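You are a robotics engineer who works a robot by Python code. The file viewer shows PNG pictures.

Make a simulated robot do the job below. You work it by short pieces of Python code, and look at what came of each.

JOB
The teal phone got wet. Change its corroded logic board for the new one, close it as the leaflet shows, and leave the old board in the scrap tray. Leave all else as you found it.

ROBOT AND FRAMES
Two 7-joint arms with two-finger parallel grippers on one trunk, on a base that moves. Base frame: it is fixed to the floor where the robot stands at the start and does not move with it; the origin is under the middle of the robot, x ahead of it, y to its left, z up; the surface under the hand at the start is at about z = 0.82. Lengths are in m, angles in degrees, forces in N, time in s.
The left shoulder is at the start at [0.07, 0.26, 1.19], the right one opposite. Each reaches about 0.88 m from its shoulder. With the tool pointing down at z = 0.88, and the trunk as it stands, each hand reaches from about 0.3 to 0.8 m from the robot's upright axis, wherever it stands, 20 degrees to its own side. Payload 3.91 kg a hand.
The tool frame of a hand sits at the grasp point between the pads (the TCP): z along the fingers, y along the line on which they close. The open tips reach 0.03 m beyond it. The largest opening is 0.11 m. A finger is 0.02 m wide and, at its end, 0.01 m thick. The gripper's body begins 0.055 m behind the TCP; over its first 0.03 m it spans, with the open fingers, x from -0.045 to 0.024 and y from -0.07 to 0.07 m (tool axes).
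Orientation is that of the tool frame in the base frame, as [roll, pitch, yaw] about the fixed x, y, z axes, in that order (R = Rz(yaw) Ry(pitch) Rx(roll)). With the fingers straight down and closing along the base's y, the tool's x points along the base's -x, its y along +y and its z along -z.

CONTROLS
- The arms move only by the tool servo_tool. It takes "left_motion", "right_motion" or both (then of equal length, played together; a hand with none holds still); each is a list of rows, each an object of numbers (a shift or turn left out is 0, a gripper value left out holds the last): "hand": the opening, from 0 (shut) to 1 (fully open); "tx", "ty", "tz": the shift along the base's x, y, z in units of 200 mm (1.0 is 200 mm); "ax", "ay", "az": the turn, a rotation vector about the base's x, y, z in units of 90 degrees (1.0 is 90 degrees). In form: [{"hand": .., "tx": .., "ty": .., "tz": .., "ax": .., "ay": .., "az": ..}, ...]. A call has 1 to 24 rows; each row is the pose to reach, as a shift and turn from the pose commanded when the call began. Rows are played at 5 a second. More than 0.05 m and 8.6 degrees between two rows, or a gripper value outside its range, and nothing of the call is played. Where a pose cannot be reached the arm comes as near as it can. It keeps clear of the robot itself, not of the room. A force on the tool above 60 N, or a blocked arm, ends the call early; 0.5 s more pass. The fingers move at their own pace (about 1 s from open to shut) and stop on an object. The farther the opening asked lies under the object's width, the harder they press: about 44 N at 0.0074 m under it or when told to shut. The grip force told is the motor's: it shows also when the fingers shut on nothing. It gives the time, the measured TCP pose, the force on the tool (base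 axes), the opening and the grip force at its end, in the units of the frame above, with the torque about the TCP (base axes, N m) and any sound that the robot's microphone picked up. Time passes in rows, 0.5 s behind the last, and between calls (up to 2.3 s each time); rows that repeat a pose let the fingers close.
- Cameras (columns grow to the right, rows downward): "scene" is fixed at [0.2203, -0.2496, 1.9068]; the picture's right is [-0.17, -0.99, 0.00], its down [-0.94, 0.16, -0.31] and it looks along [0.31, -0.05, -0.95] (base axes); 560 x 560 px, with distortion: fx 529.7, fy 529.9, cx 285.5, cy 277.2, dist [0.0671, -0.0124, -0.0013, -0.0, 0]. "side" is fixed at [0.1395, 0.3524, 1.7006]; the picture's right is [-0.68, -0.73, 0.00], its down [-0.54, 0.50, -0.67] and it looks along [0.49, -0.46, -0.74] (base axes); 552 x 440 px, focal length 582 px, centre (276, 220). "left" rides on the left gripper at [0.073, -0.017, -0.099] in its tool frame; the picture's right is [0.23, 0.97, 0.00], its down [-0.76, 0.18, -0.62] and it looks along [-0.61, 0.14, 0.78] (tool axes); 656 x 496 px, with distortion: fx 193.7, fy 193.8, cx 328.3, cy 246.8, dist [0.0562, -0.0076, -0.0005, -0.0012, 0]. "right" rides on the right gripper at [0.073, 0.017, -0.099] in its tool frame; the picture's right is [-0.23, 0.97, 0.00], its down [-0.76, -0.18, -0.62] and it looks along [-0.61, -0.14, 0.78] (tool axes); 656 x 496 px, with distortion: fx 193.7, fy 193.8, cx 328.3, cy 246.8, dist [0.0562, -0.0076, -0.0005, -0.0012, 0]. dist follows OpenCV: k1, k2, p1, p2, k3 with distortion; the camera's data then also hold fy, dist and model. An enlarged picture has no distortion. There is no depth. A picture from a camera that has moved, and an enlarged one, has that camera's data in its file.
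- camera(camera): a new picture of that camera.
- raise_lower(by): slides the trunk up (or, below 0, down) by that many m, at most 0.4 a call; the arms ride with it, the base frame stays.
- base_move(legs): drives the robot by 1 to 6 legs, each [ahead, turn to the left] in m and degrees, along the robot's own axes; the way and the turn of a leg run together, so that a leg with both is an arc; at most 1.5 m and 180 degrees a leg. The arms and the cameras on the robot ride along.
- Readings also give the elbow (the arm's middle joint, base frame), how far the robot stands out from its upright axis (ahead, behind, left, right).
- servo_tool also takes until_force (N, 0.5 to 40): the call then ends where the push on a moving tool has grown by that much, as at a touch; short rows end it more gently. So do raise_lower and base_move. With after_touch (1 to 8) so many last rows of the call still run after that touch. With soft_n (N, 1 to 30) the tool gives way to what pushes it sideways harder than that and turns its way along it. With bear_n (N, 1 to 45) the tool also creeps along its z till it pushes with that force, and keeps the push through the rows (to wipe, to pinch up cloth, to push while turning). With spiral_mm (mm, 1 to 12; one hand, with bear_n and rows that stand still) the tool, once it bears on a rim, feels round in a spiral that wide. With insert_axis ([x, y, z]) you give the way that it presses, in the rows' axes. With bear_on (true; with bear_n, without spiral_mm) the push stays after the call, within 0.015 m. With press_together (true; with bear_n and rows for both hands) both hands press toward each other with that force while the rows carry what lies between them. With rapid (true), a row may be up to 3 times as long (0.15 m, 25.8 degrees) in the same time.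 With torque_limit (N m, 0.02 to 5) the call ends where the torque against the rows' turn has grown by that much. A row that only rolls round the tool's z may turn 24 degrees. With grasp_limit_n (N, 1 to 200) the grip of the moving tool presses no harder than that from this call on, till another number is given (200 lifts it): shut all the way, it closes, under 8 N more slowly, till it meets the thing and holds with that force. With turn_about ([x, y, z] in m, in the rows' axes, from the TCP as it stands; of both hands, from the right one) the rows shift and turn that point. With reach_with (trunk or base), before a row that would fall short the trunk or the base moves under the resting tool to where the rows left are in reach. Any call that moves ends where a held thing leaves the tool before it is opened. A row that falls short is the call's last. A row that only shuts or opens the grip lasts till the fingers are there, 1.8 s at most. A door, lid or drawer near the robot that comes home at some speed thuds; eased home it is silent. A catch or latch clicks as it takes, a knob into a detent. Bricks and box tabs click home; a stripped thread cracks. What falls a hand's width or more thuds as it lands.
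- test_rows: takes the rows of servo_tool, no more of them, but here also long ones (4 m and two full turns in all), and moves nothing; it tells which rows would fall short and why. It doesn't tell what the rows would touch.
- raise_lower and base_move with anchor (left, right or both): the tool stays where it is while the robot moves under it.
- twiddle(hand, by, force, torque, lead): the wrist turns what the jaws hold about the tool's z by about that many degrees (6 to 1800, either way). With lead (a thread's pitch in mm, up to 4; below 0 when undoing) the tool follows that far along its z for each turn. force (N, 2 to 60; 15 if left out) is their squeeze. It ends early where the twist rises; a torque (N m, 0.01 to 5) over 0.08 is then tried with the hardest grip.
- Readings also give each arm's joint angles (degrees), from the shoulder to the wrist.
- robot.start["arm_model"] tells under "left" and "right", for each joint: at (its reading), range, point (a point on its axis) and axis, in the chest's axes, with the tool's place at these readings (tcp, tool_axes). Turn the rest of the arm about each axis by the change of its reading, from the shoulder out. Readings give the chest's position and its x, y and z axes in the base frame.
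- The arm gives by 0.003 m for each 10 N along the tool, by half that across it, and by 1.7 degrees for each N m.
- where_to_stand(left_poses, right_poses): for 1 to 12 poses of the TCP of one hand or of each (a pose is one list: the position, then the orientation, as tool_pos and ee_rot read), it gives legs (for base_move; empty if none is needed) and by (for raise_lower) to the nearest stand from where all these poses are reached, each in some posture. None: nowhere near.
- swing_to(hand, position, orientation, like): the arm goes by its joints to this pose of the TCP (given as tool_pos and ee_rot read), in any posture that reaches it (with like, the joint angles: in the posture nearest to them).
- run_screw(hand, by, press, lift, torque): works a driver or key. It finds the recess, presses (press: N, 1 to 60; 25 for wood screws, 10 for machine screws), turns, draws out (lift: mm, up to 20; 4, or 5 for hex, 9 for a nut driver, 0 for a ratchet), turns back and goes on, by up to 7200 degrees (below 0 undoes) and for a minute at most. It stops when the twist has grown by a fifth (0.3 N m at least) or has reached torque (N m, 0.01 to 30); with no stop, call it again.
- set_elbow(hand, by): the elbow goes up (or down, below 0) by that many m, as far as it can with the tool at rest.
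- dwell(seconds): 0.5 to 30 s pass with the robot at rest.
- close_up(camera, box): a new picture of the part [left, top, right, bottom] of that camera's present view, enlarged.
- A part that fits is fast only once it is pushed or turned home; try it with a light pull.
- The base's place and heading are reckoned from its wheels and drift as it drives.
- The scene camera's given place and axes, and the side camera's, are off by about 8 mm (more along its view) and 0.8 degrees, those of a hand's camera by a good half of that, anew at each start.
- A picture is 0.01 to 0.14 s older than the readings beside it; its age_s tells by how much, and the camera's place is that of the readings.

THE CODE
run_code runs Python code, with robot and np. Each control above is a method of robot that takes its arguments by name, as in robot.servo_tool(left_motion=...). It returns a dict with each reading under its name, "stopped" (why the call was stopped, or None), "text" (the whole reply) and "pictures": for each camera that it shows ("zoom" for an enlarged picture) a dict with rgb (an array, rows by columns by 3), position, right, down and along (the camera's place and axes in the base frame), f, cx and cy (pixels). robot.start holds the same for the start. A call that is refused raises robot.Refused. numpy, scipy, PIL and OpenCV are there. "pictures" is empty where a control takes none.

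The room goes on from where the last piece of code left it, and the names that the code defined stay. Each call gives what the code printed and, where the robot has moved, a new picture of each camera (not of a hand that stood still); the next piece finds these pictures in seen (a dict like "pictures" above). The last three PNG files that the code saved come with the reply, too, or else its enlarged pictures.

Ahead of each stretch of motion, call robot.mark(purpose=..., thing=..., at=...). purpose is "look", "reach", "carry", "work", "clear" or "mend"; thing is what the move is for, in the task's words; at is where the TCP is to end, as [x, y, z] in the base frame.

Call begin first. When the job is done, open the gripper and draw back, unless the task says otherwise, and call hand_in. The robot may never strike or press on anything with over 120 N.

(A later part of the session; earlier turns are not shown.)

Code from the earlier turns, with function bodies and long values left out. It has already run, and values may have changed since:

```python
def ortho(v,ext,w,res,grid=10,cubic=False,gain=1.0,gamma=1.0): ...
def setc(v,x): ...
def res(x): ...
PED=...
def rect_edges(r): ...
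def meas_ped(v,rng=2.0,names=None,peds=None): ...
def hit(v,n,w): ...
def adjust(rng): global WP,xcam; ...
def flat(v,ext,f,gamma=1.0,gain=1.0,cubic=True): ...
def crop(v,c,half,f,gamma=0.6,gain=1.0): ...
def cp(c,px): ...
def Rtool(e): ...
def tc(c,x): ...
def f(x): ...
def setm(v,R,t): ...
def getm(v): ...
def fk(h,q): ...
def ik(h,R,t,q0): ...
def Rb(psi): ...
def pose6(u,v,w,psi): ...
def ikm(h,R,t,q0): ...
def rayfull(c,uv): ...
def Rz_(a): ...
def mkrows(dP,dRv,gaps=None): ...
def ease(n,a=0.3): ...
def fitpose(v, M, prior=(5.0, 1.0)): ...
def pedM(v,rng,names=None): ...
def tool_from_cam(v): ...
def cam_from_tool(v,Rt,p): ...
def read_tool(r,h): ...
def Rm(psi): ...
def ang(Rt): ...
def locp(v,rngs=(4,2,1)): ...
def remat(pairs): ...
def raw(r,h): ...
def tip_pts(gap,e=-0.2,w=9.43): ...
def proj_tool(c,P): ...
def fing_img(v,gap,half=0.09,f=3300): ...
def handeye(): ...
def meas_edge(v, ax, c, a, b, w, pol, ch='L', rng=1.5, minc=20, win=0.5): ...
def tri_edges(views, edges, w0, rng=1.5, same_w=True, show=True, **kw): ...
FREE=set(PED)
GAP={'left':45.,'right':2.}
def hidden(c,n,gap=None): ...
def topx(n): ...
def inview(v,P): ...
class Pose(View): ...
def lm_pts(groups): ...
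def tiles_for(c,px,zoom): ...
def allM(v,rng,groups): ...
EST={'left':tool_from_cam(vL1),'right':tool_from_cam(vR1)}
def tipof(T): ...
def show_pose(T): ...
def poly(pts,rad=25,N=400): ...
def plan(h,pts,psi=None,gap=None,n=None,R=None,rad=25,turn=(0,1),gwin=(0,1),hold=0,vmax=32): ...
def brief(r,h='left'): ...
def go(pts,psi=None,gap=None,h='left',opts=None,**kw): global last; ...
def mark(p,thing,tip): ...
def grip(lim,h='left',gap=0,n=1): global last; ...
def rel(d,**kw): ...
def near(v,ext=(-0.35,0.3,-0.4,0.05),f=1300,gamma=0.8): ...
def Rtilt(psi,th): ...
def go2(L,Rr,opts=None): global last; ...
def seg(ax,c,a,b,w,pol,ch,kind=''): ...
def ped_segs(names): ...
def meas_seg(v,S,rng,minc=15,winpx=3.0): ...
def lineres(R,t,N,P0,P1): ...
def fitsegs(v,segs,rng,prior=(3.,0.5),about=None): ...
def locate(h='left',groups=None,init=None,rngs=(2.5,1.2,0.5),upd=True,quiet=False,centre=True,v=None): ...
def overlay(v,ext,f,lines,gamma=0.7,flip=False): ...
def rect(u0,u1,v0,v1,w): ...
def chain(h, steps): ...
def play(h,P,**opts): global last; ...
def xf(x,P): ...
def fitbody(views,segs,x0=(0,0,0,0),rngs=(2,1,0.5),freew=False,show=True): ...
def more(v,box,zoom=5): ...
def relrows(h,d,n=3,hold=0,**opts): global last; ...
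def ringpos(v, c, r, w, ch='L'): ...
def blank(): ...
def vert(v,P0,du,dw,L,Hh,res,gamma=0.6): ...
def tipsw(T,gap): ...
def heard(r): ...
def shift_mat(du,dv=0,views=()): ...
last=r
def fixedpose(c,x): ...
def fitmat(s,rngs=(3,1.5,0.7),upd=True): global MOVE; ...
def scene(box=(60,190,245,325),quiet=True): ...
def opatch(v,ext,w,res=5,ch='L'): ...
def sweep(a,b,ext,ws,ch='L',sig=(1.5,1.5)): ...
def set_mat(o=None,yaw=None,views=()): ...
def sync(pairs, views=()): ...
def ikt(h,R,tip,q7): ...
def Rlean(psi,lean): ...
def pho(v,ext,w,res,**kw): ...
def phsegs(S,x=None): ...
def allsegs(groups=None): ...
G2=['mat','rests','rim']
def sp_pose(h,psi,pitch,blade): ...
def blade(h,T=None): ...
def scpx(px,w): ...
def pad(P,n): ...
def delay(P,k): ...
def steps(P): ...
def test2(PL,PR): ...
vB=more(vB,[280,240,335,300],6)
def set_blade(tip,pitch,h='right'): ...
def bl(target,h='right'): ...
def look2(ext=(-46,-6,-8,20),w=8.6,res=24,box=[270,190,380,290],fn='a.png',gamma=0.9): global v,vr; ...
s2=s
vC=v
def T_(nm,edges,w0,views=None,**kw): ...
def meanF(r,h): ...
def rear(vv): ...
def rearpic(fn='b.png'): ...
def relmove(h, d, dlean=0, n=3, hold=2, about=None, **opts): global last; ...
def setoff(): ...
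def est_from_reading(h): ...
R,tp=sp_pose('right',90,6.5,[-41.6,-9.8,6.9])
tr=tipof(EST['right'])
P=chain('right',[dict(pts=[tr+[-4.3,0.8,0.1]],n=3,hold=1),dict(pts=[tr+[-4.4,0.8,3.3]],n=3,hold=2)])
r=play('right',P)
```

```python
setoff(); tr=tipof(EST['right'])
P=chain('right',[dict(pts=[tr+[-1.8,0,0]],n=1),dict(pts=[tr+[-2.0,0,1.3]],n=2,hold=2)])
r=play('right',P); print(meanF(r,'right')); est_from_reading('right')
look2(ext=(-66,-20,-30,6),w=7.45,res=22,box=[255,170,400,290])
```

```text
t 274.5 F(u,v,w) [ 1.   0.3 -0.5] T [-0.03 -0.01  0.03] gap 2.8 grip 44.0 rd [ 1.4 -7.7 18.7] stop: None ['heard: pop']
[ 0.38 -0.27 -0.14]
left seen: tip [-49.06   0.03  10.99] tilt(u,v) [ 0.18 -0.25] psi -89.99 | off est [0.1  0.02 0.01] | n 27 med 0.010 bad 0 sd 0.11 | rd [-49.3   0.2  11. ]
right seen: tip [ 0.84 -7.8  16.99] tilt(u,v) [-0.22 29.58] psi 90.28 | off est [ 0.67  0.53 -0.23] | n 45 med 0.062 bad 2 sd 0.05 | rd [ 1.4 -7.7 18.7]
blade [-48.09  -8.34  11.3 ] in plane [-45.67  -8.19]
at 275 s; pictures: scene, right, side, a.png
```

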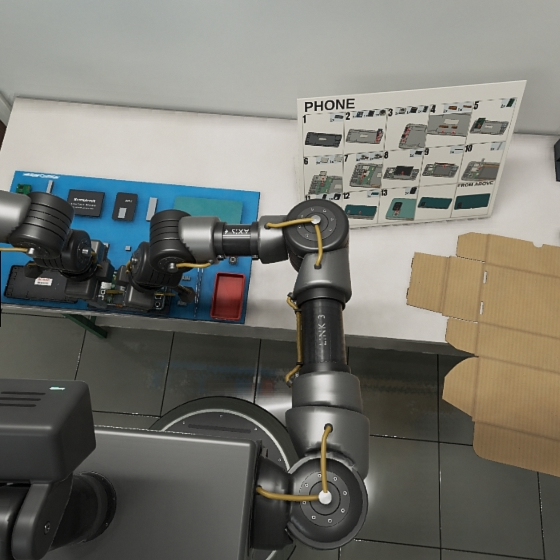

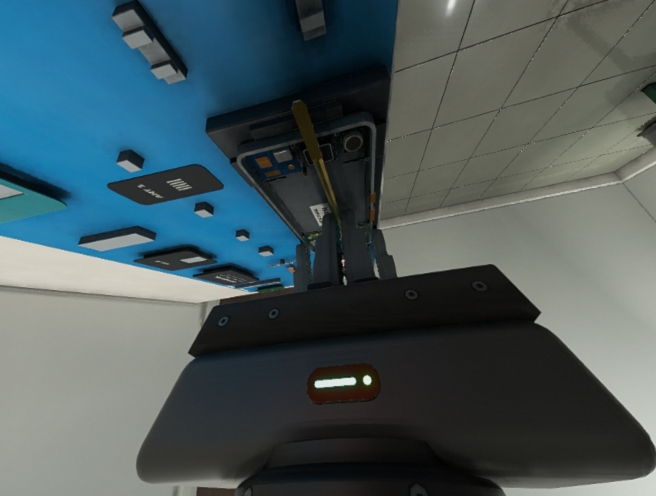

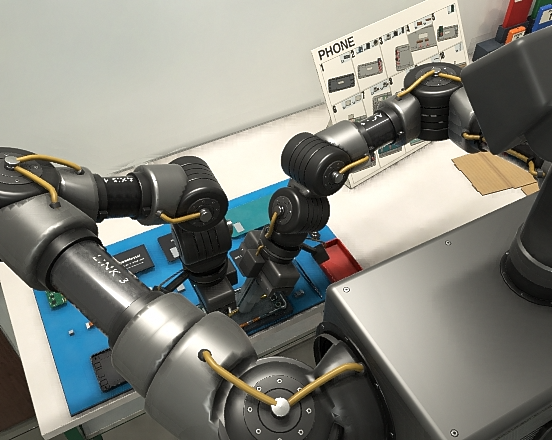

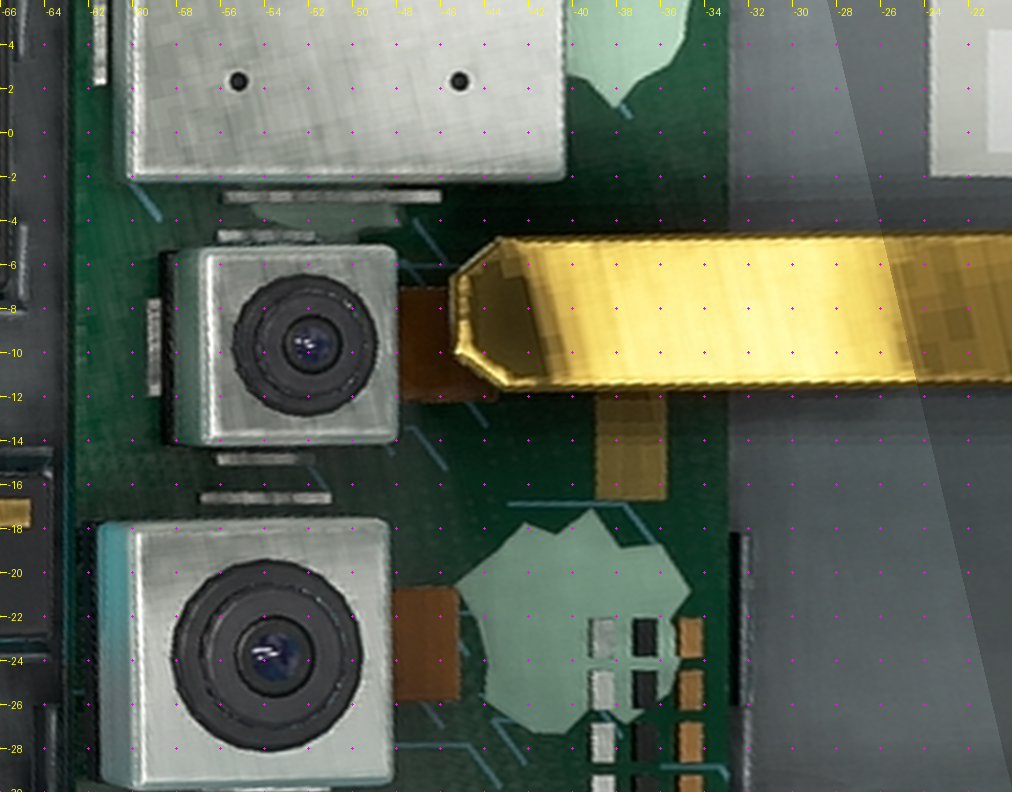

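```python
R,tp=sp_pose('right',90,6.5,[-39.0,6.6,6.9])
mark('work','large shield, with the pry tool',tp)
r=go([tp+[1,0,3.5],tp],h='right',R=R,n=6,rad=3,hold=3); print(meanF(r,'right'))
look2(ext=(-66,-20,-4,32),w=7.85,res=22,box=[255,170,400,290])
```

```text
t 276.4 F(u,v,w) [0.4 0.6 1.8] T [ 0.05  0.09 -0.05] gap 2.8 grip 44.6 rd [11.4  4.5 12.1] stop: None []
[0.45 0.72 1.48]
left seen: tip [-49.06   0.01  10.96] tilt(u,v) [ 0.15 -0.21] psi -89.99 | off est [ 0.   -0.02 -0.03] | n 27 med 0.020 bad 0 sd 0.11 | rd [-49.3   0.2  11. ]
right seen: tip [10.2   5.87 12.49] tilt(u,v) [ 0.07 29.78] psi 89.71 | off est [ 0.26 -0.98 -0.01] | n 46 med 0.056 bad 1 sd 0.04 | rd [11.4  4.5 12.1]
blade [-38.75   5.82   6.97] in plane [-39.35   5.69]
at 276 s; pictures: scene, right, side, a.png
```

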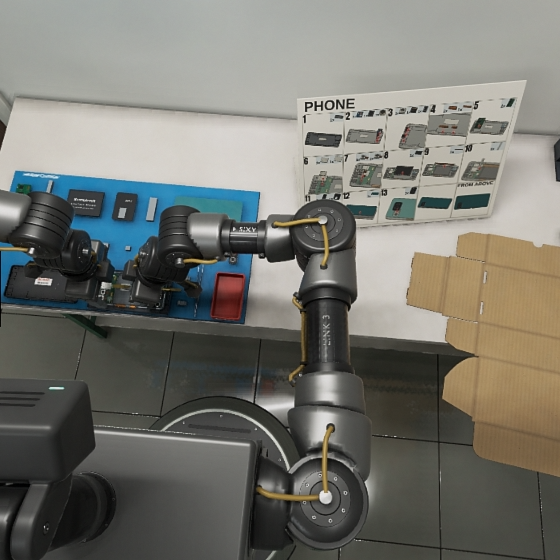

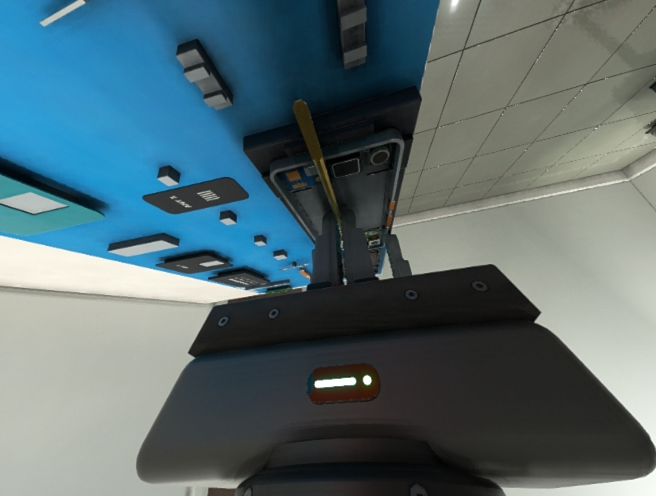

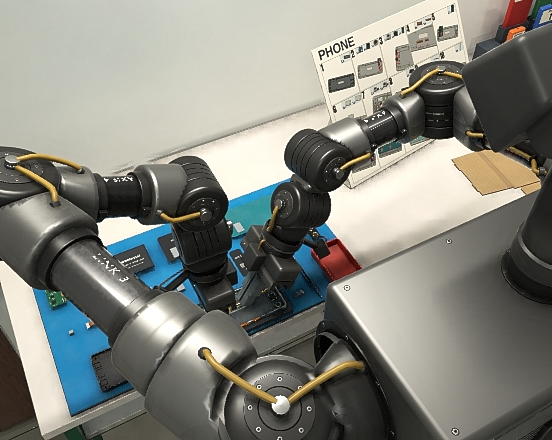

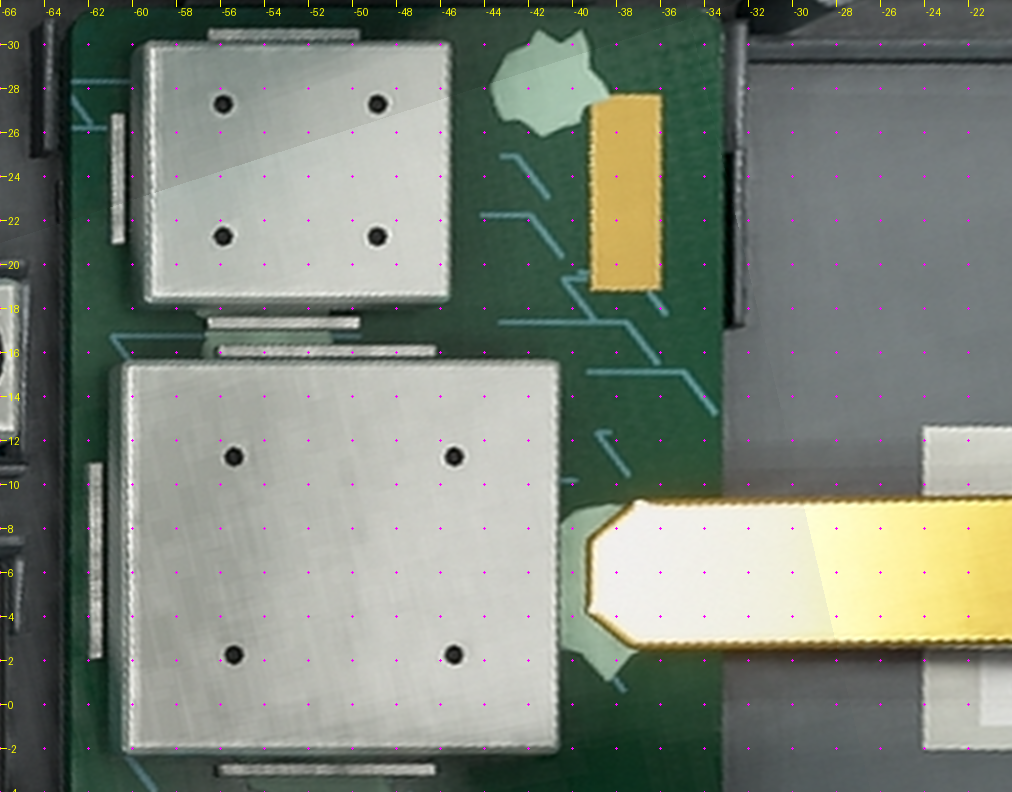

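```python
setoff(); tr=tipof(EST['right'])
P=chain('right',[dict(pts=[tr+[-6.0,0.5,0.2]],n=3,hold=1),dict(pts=[tr+[-6.2,0.5,4.4]],n=3,hold=2)])
r=play('right',P); print(meanF(r,'right')); est_from_reading('right')
look2(ext=(-66,-20,-4,32),w=7.85,res=22,box=[255,170,400,290])
```

```text
t 278.3 F(u,v,w) [ 7.3 -0.2 -1.6] T [-0.   -0.35  0.01] gap 2.8 grip 44.3 rd [ 8.9  4.6 15. ] stop: None []
[ 8.12 -0.24 -1.65]
left seen: tip [-48.77  -0.05  10.95] tilt(u,v) [ 0.17 -0.08] psi -90.05 | off est [ 0.29 -0.06 -0.01] | n 27 med 0.023 bad 0 sd 0.11 | rd [-49.    0.2  11. ]
right seen: tip [ 7.64  5.58 14.62] tilt(u,v) [-0.18 28.68] psi 89.89 | off est [-0.15 -0.37 -0.77] | n 47 med 0.063 bad 0 sd 0.04 | rd [ 8.9  4.6 15. ]
blade [-41.2    5.3    8.16] in plane [-41.     5.34]
at 278 s; pictures: scene, side, a.png
```

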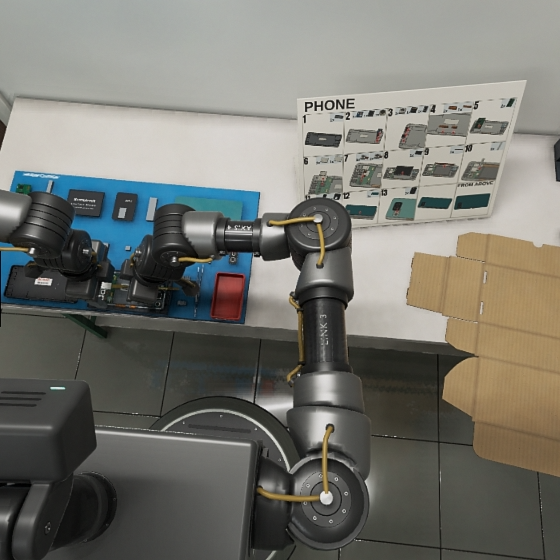

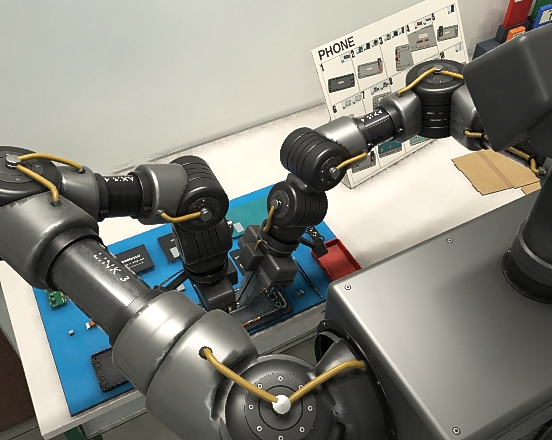

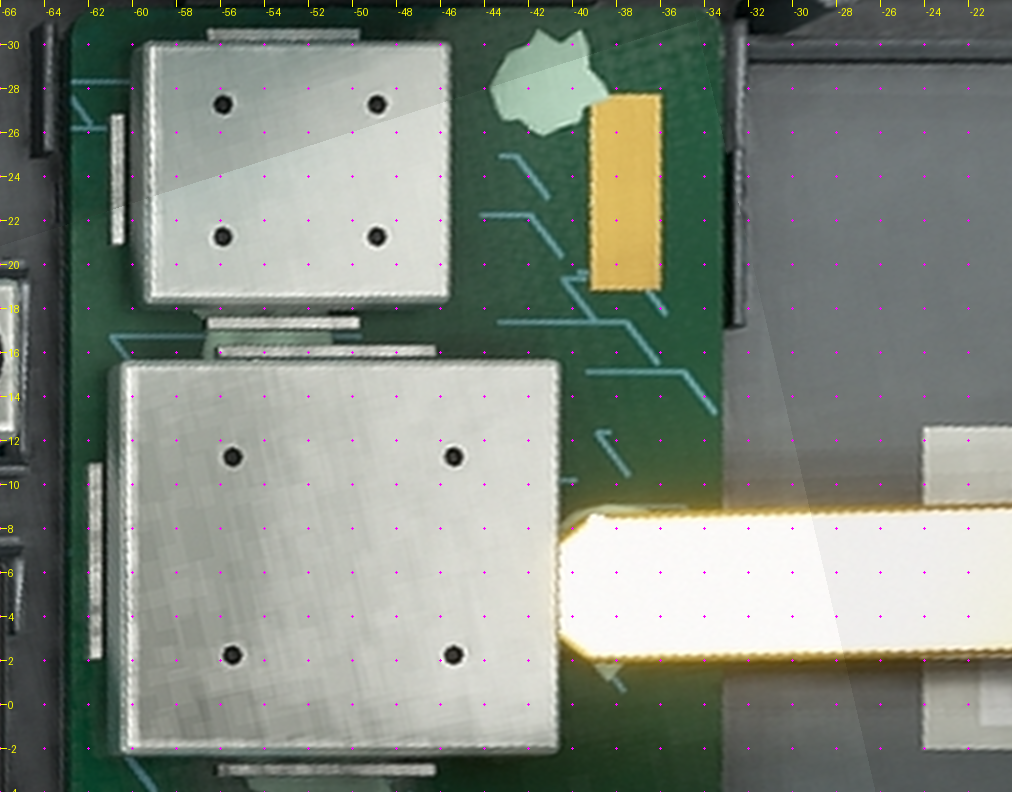

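```python
setoff()
r=relmove('right',[0.6,0,0.8],dlean=1.3,n=2,hold=2)
look2(ext=(-66,-20,-4,32),w=7.85,res=22,box=[255,170,400,290]); w_=rearpic()
```

```text
t 279.2 F(u,v,w) [ 5.7 -0.7 -2.7] T [-0.01 -0.27  0.03] gap 2.8 grip 43.8 rd [ 7.8  5.7 15.6] stop: None []
meanF [ 5.55 -0.29 -2.16]
left seen: tip [-48.78  -0.03  10.96] tilt(u,v) [ 0.18 -0.13] psi -90.03 | off est [-0.01  0.02  0.01] | n 27 med 0.025 bad 0 sd 0.11 | rd [-49.    0.2  11. ]
right seen: tip [ 7.63  5.98 15.09] tilt(u,v) [-0.36 30.16] psi 90.00 | off est [ 1.17 -0.69 -0.14] | n 47 med 0.062 bad 1 sd 0.04 | rd [ 7.8  5.7 15.6]
blade [-41.36   5.54   9.9 ] in plane [-39.98   5.84]
at 279 s; pictures: scene, side, a.png, b.png
```

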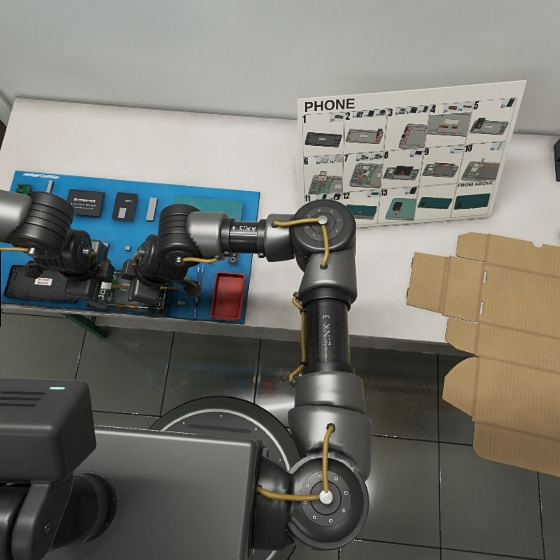

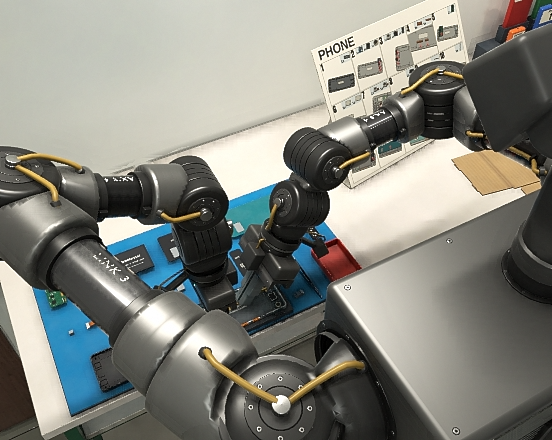

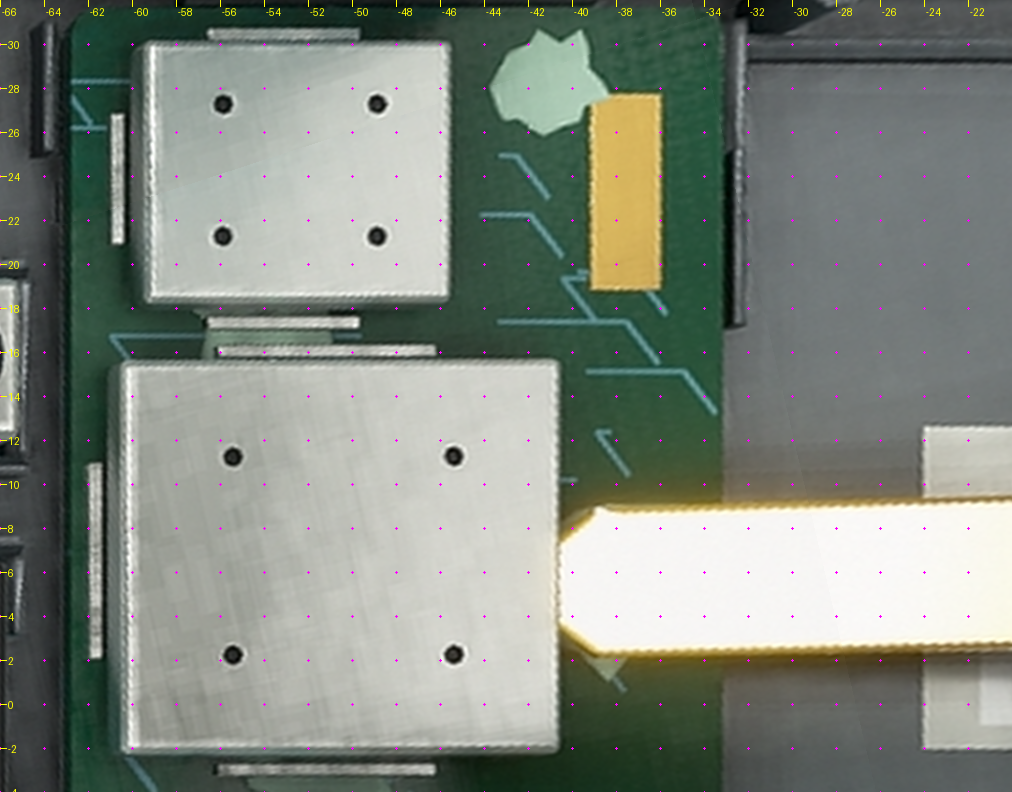

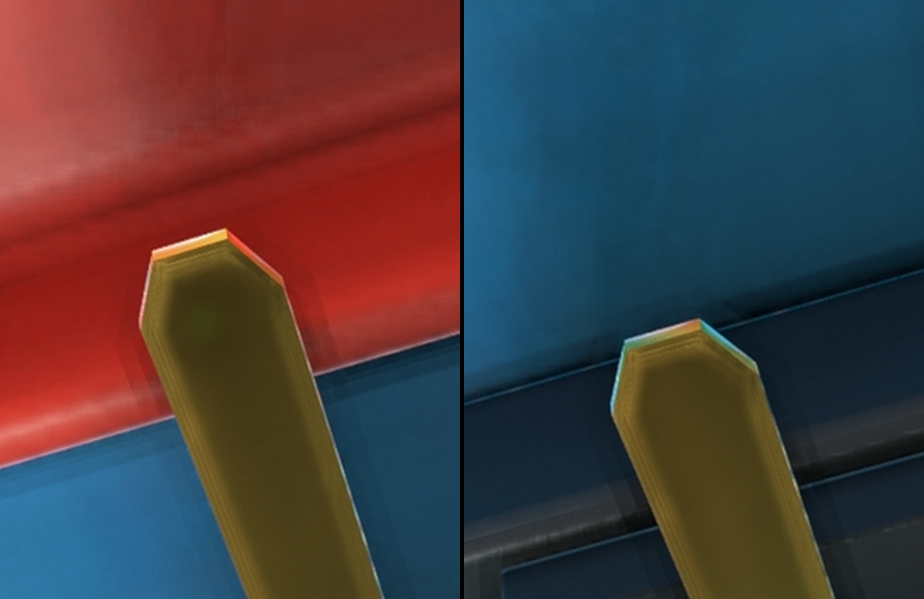

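```python
set_blade([-40.62,5.5,7.2],8.9); vr_ref=w_
print(last['right_joint angles'],last['left_joint angles'])
q7=last['right_joint angles'][6]
for nm,R,tip in [('putdown',Rlean(90,38),[115,96,2]),('regrip',Rlean(90,46),[95,96,0]),('shL',Rlean(90,36),[-12,6,13]),('shS',Rlean(100,36),[-18,18,13]),('flat',Rlean(90,44),[-25,6,17]),('rests',Rlean(180,45),[110,-36,0]),('rests42',Rlean(180,42),[110,-36,0])]:
    print(nm,ikt('right',R,tip,q7-(90 if 'rests' in nm else 0)))
q7=last['left_joint angles'][6]
for tip in ([-54,-5,9],[-225,152,1],[-225,180,1],[-275,96,1]): print(tip,ikt('left',Rm(-180),tip,q7+90))
print(PED['camS'],PED['brk'])
for nm,e,w0 in [('ear',[(1,5.6,-69.5,-66.5,-1,'L'),(0,-70.6,-4,4,1,'L'),(0,-65.7,-4,4,-1,'L')],8),('sens',[(1,-16.8,-71.5,-70.5,-1,'R'),(0,-65,-17.8,-17,-1,'R'),(0,-71.8,-17.8,-17,1,'R')],9),('front',[(0,-71.8,13,19,1,'L'),(0,-64.9,13,19,-1,'L'),(1,19.3,-71,-66,-1,'L')],8.5)]:
    T_(nm,e,w0,views=[s2,vB,vC],rng=0.8)
blank()
```

```text
{'B': array([-37.7516,   0.282 ,  61.0686]), 'AX': array([-0.7765,  0.    ,  0.6301])}
[81.1, 1.9, -96.6, 99.1, -54.0, -11.9, 91.4] [99.3, 27.5, -116.9, 124.0, -66.4, -5.4, 93.1]
putdown (array([ 76.,  21., -90.,  95., -50.,  -1.,  69.]), np.float64(0.0), 34)
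regrip (array([ 73.,  22., -90.,  94., -41.,   1.,  66.]), np.float64(0.0), 42)
shL (array([ 78.,   3., -93.,  99., -51., -14.,  88.]), np.float64(0.0), 26)
shS (array([ 79.,   2., -93.,  91., -51.,  -3.,  75.]), np.float64(0.0), 24)
flat (array([ 71.,   6., -88., 100., -47., -16.,  80.]), np.float64(0.0), 29)
rests (array([  93.,  -15., -128.,   65.,  -61.,   63.,   -9.]), np.float64(0.0), 7)
rests42 (array([  93.,  -14., -125.,   68.,  -63.,   57.,   -7.]), np.float64(0.0), 9)
[-54, -5, 9] (array([ 103.,   28., -119.,  126.,  -65.,   -4.,    4.]), np.float64(0.0), 17)
[-225, 152, 1] (array([  99.,   39., -120.,   84.,  -67.,   10.,  -46.]), np.float64(0.0), 17)
[-225, 180, 1] (array([  98.,   35., -120.,   75.,  -67.,   13.,  -50.]), np.float64(0.0), 16)
[-275, 96, 1] (array([ 101.,   51., -120.,   95.,  -68.,    5.,  -47.]), np.float64(0.0), 16)
[np.float64(71.52439219665737), np.float64(78.3723332288412), np.float64(92.60766710024355), np.float64(99.46484386431793)] [np.float64(152.66399233487374), np.float64(157.2878841448287), np.float64(78.09627837870491), np.float64(113.98682473740692)]
ear c [  5.51 -70.56 -65.55] w 7.94 res [] n [3 3 3]
sens c [-16.86 -64.62 -71.45] w 9.34 res [] n [1 3 2]
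front c [-71.4  -64.64  18.93] w 8.25 res [((0, 1), -0.11), ((1, 2), -0.19), ((2, 1), 0.11)] n [3 2 3]
at 279 s; pictures: a.png
```

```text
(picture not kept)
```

```python
EST['right']=(EST['right'][0],EST['right'][1]+[-2.8,0,1.0]); tr=tipof(EST['right'])
R,tp=sp_pose('right',90,1.2,[66.0,96,3.5]); print(tp)
PR=plan('right',[tr+[9,0,-0.5],tr+[25,0,20],[tp[0],tp[1],28],tp],R=R,n=14,rad=14,turn=(0.15,0.9),hold=2)
EST['left']=(EST['left'][0],EST['left'][1]+[0,0,-1.8]); t=tipof(EST['left'])
dst=np.array([-53.8,-5,14.0])
rows,T=chain('left',[dict(pts=[t+[0,0,10]],n=3),dict(pts=[[-53,-3,24],dst],psi=-180,gap=14,n=17,rad=4,turn=(0,0.95),gwin=(0,0.6),hold=1)])
for q in rows[:3]: q.pop('hand',None)
PL=delay((rows,T),3)
test2(PL,PR)
```

```text
[114.8732  96.282    4.8589]
(24, np.float64(4.8), np.float64(7.96)) (16, np.float64(18.0), np.float64(1.05)) every row is in reach
at 279 s; pictures: scene, side
```

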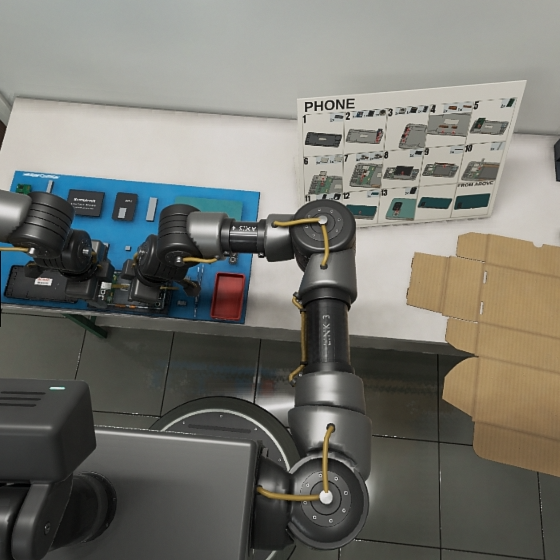

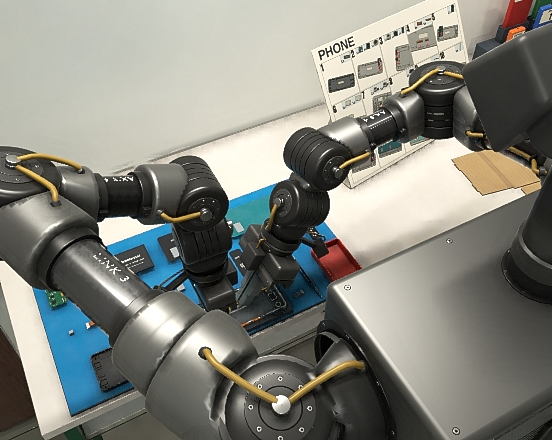

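```python
mark('reach','small camera (left hand); pry tool to the stands for a shorter grip (right hand)',dst)
r=go2(PL,PR)
FREE.discard('camS'); FREE.discard('brk')
v=locate('left',['label','mat','rim']); v=more(v,[270,170,390,270],6)
vr=locate('right',G2); print(blade('right'))
ortho(v,(-78,-28,-36,20),10.2,16,cubic=True,gamma=0.8,grid=5).save('a.png')
s=scene(); ortho(s,(50,230,70,120),2,6,cubic=True,gamma=0.8,grid=10).save('b.png')
```

```text
t 284.5 F(u,v,w) [-0.2  0.7  0.5] T [ 0.   -0.04  0.04] gap 14.4 grip 0.1 rd [-54.   -4.4  12.9] stop: None []
t 284.5 F(u,v,w) [ 0.3 -1.   0.5] T [-0.    0.01  0.  ] gap 2.8 grip 43.8 rd [115.2  97.    6.3] stop: None []
left seen: tip [-54.81  -4.64  12.6 ] tilt(u,v) [-0.29 -0.09] psi -179.90 | off est [-1.01  0.36 -1.4 ] | n 41 med 0.069 bad 6 sd 0.05 | rd [-54.   -4.4  12.9]
right seen: tip [115.89  97.73   6.09] tilt(u,v) [ 0.42 39.04] psi 90.12 | off est [1.02 1.45 1.23] | n 25 med 0.027 bad 4 sd 0.36 | rd [115.2  97.    6.3]
[67.003  97.6235  5.73  ]
at 285 s; pictures: scene, right, left, side, a.png, b.png
```

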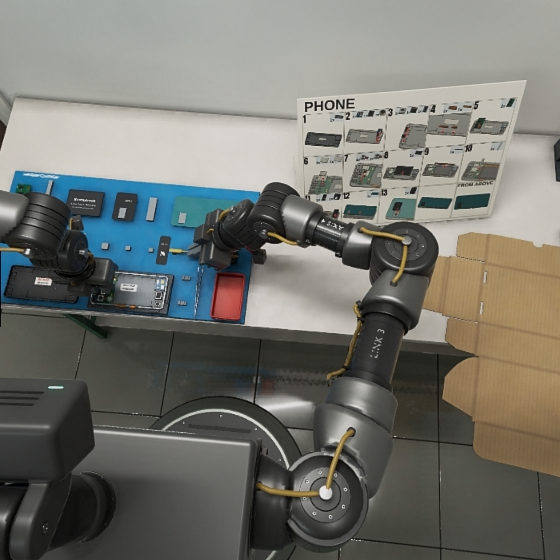

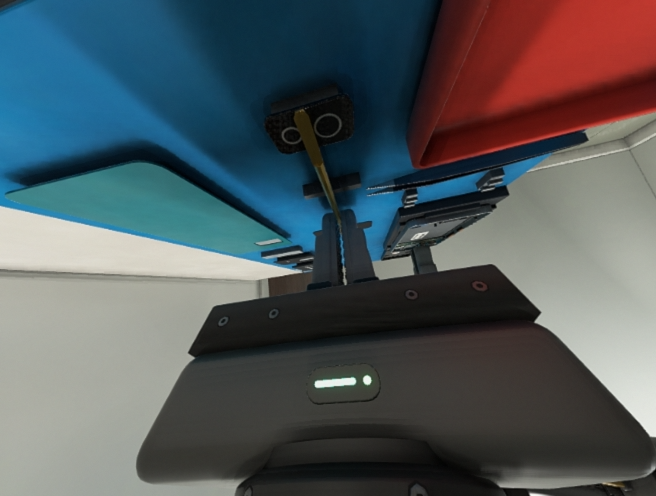

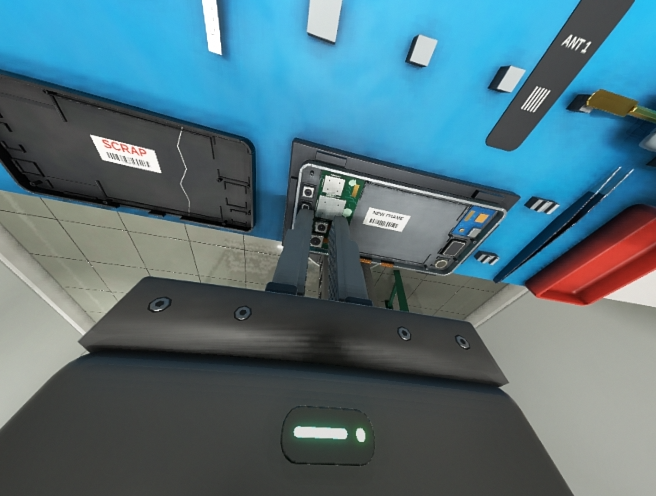

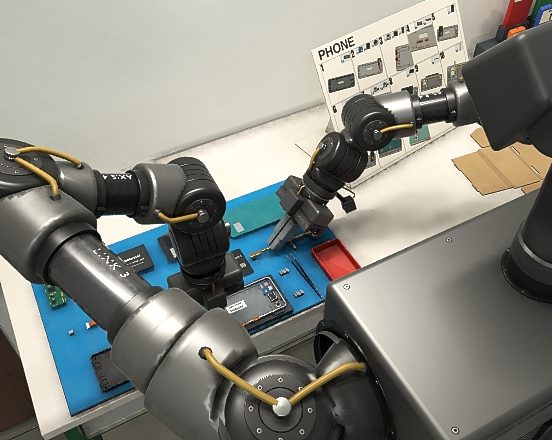

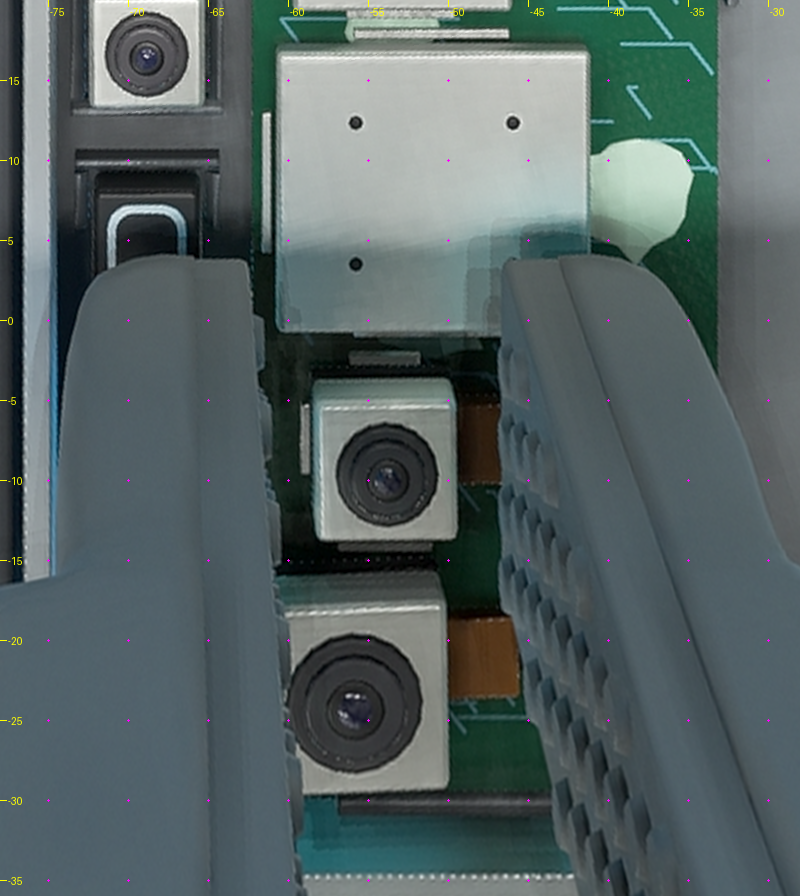

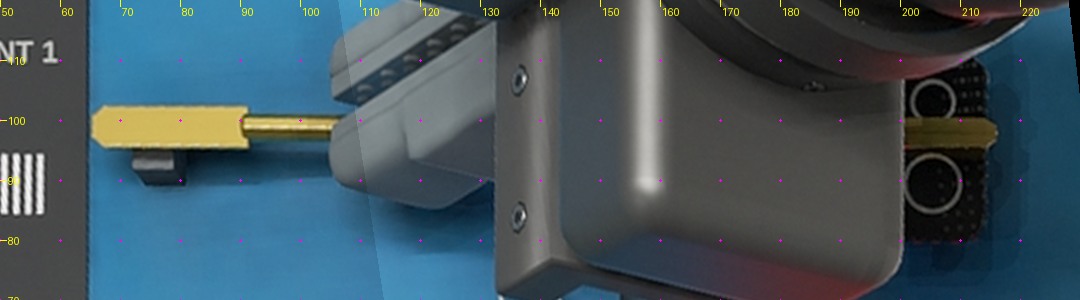

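```python
R,tp=sp_pose('right',90,1.2,[66.3,96.2,0.9])
PR=plan('right',[tp],R=R,n=3,hold=2)
PL=plan('left',[[-54.2,-4.9,8.7]],psi=-180,n=3,hold=2)
r=go2(PL,PR); print(meanF(r,'left'),meanF(r,'right'))
v=locate('left',['label','mat','rim']); vr=locate('right',G2); print(blade('right'))
v=more(v,[560,70,656,140],6)
ortho(v,(58,100,80,112),0.5,14,cubic=True,gamma=0.8,grid=5).save('a.png')
```

```text
t 285.6 F(u,v,w) [ 1.   0.8 -0.1] T [-0.02 -0.02 -0.02] gap 14.4 grip 0.0 rd [-52.9  -4.7   7.7] stop: None []
t 285.6 F(u,v,w) [ 0.1 -0.7 -0.3] T [-0.02  0.01  0.02] gap 2.8 grip 44.0 rd [114.2  95.6   3.3] stop: None []
[ 0.17  0.04 -0.23] [ 0.25 -0.46  0.5 ]
left seen: tip [-53.4   -5.49   8.75] tilt(u,v) [ 0.18 -0.05] psi -179.87 | off est [ 0.8  -0.59  0.05] | n 42 med 0.082 bad 6 sd 0.05 | rd [-52.9  -4.7   7.7]
right seen: tip [114.38  95.51   2.43] tilt(u,v) [-0.01 38.02] psi 89.68 | off est [-0.79 -0.97  0.17] | n 33 med 0.043 bad 3 sd 0.18 | rd [114.2  95.6   3.3]
[65.5069 95.3773  1.2075]
at 286 s; pictures: scene, left, side, a.png
```

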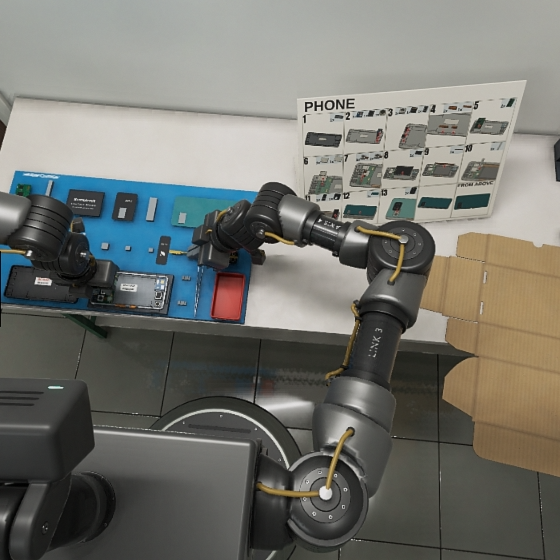

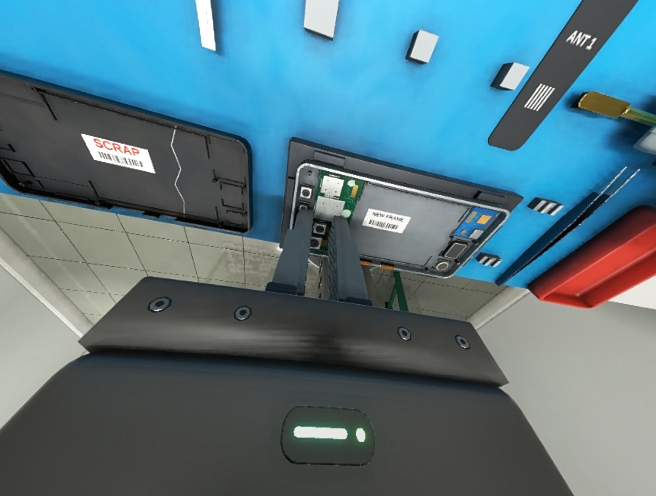

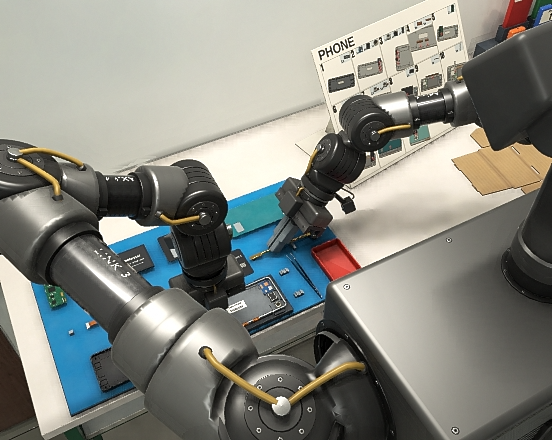

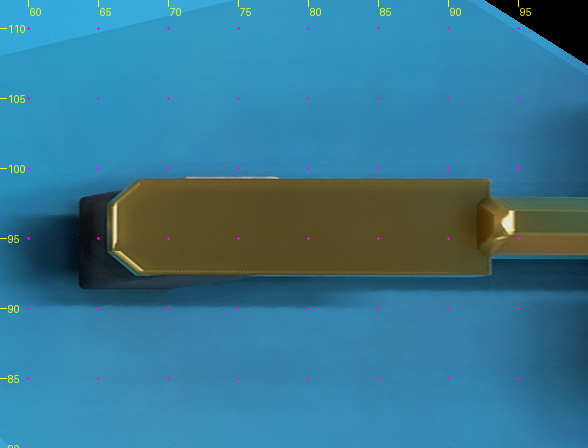

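```python
r=robot.servo_tool(left_motion=[{'hand':0.03}]*2,right_motion=[{'hand':14/110}]*2,grasp_limit_n=12); last=r
for h in ('left','right'): brief(r,h); GAP[h]=r[h+'_finger_gap']*1000
v=locate('left',['label','mat','rim']); v=more(v,[270,170,390,270],6); v=more(v,[560,70,656,140],6)
vr=locate('right',G2)
ortho(v,(-78,-28,-36,20),10.2,14,cubic=True,gamma=0.8,grid=5).save('a.png')
s=scene(); ortho(s,(50,230,70,120),1,6,cubic=True,gamma=0.8,grid=10).save('b.png')
```

```text
t 286.6 F(u,v,w) [0.1 0.5 0.8] T [ 0.01 -0.01  0.01] gap 8.4 grip 9.3 rd [-52.9  -4.5   7.7] stop: None []
t 286.6 F(u,v,w) [0.3 0.4 0.4] T [ 0.01 -0.01  0.03] gap 14.0 grip 0.0 rd [114.4  95.6   1.8] stop: None []
left seen: tip [-53.42  -5.32   8.69] tilt(u,v) [ 0.15 -0.07] psi -179.88 | off est [-0.02  0.17 -0.05] | n 44 med 0.080 bad 5 sd 0.05 | rd [-52.9  -4.5   7.7]
right seen: tip [114.2   95.67   1.2 ] tilt(u,v) [-0.01 38.04] psi 89.62 | off est [-0.19  0.15 -1.23] | n 29 med 0.049 bad 3 sd 0.17 | rd [114.4  95.6   1.8]
at 287 s; pictures: scene, right, left, side, a.png, b.png
```

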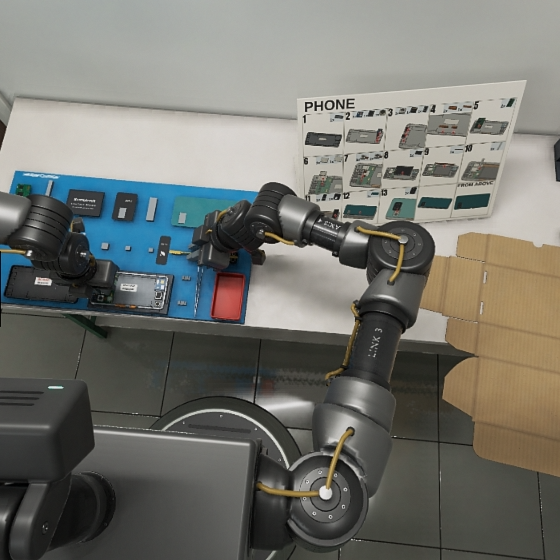

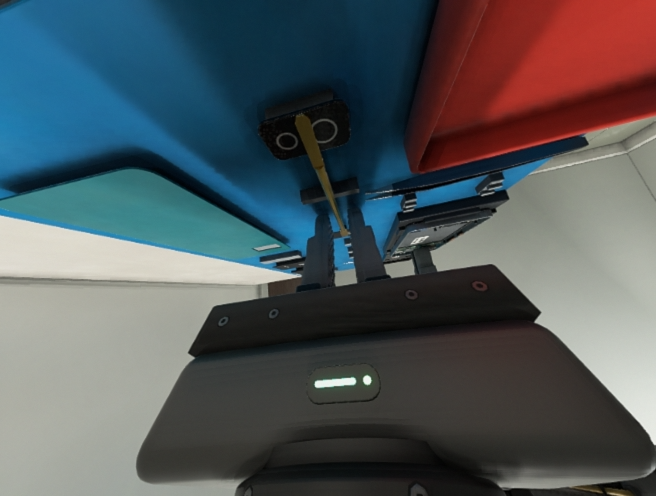

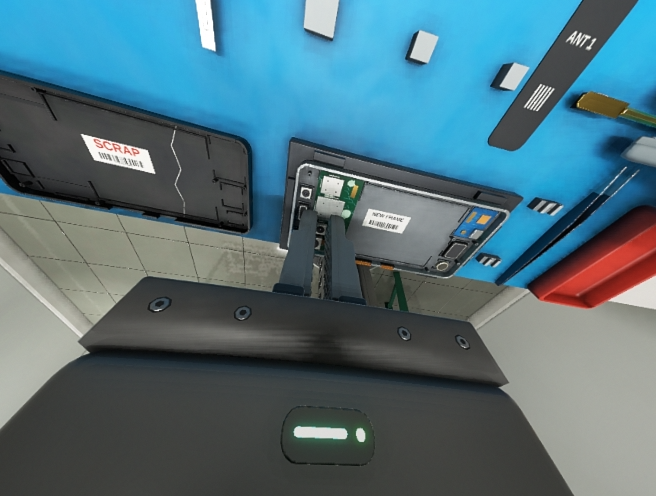

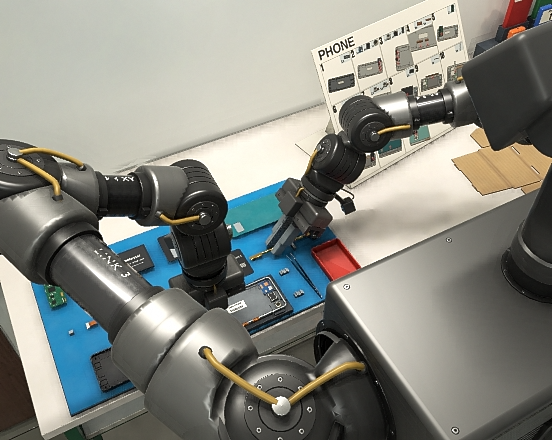

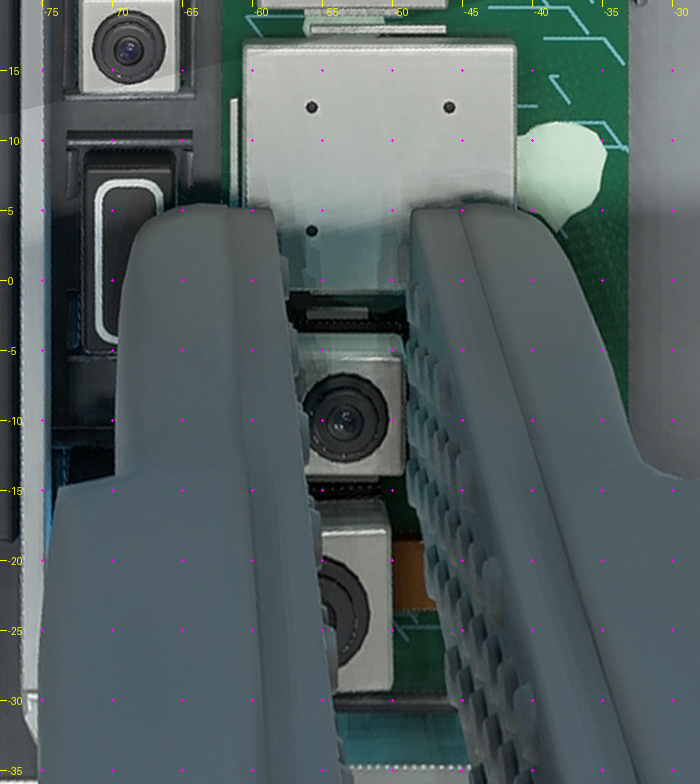

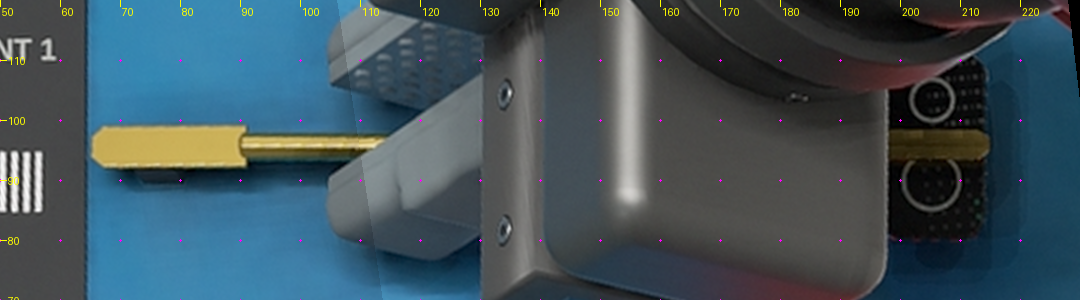

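```python
t=tipof(EST['left']); tr=tipof(EST['right'])
dst=np.array([-25.2,100.3,5.0])
PL=plan('left',[t+[0,0,20],[dst[0],dst[1],26],dst],psi=-180,n=12,rad=14,hold=1)
PR=plan('right',[[94.2,95.7,1.2]],R=Rlean(90,45),n=6,hold=2)
test2(PL,PR)
mark('carry','small camera',dst)
r=go2(PL,PR)
FREE.discard('shS')
v=locate('left',['label','mat','rim']); v=more(v,[270,170,390,270],6); v=more(v,[480,170,656,290],6)
vr=locate('right',G2)
ortho(v,(-45,-5,80,115),6.5,14,cubic=True,gamma=0.8,grid=5).save('a.png')
s=scene(); ortho(s,(50,230,70,120),1,6,cubic=True,gamma=0.8,grid=10).save('b.png')
```

```text
(13, np.float64(16.6), np.float64(0.02)) (8, np.float64(4.2), np.float64(1.66)) every row is in reach
t 289.4 F(u,v,w) [-0.1 -0.   0. ] T [-0.02  0.04  0.01] gap 8.4 grip 9.5 rd [-25.2  99.8   6.2] stop: None []
t 289.4 F(u,v,w) [ 0.1  0.7 -0.5] T [-0.02 -0.02 -0.01] gap 14.0 grip 0.1 rd [95.1 95.7  2.6] stop: None []
left seen: tip [-25.73 100.05   6.29] tilt(u,v) [ 0.01 -0.01] psi -179.91 | off est [-0.53 -0.25  1.29] | n 18 med 0.028 bad 1 sd 0.05 | rd [-25.2  99.8   6.2]
right seen: tip [95.13 96.31  2.47] tilt(u,v) [-0.27 44.71] psi 90.49 | off est [0.93 0.61 1.27] | n 32 med 0.038 bad 2 sd 0.22 | rd [95.1 95.7  2.6]
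at 289 s; pictures: scene, right, left, side, a.png, b.png
```

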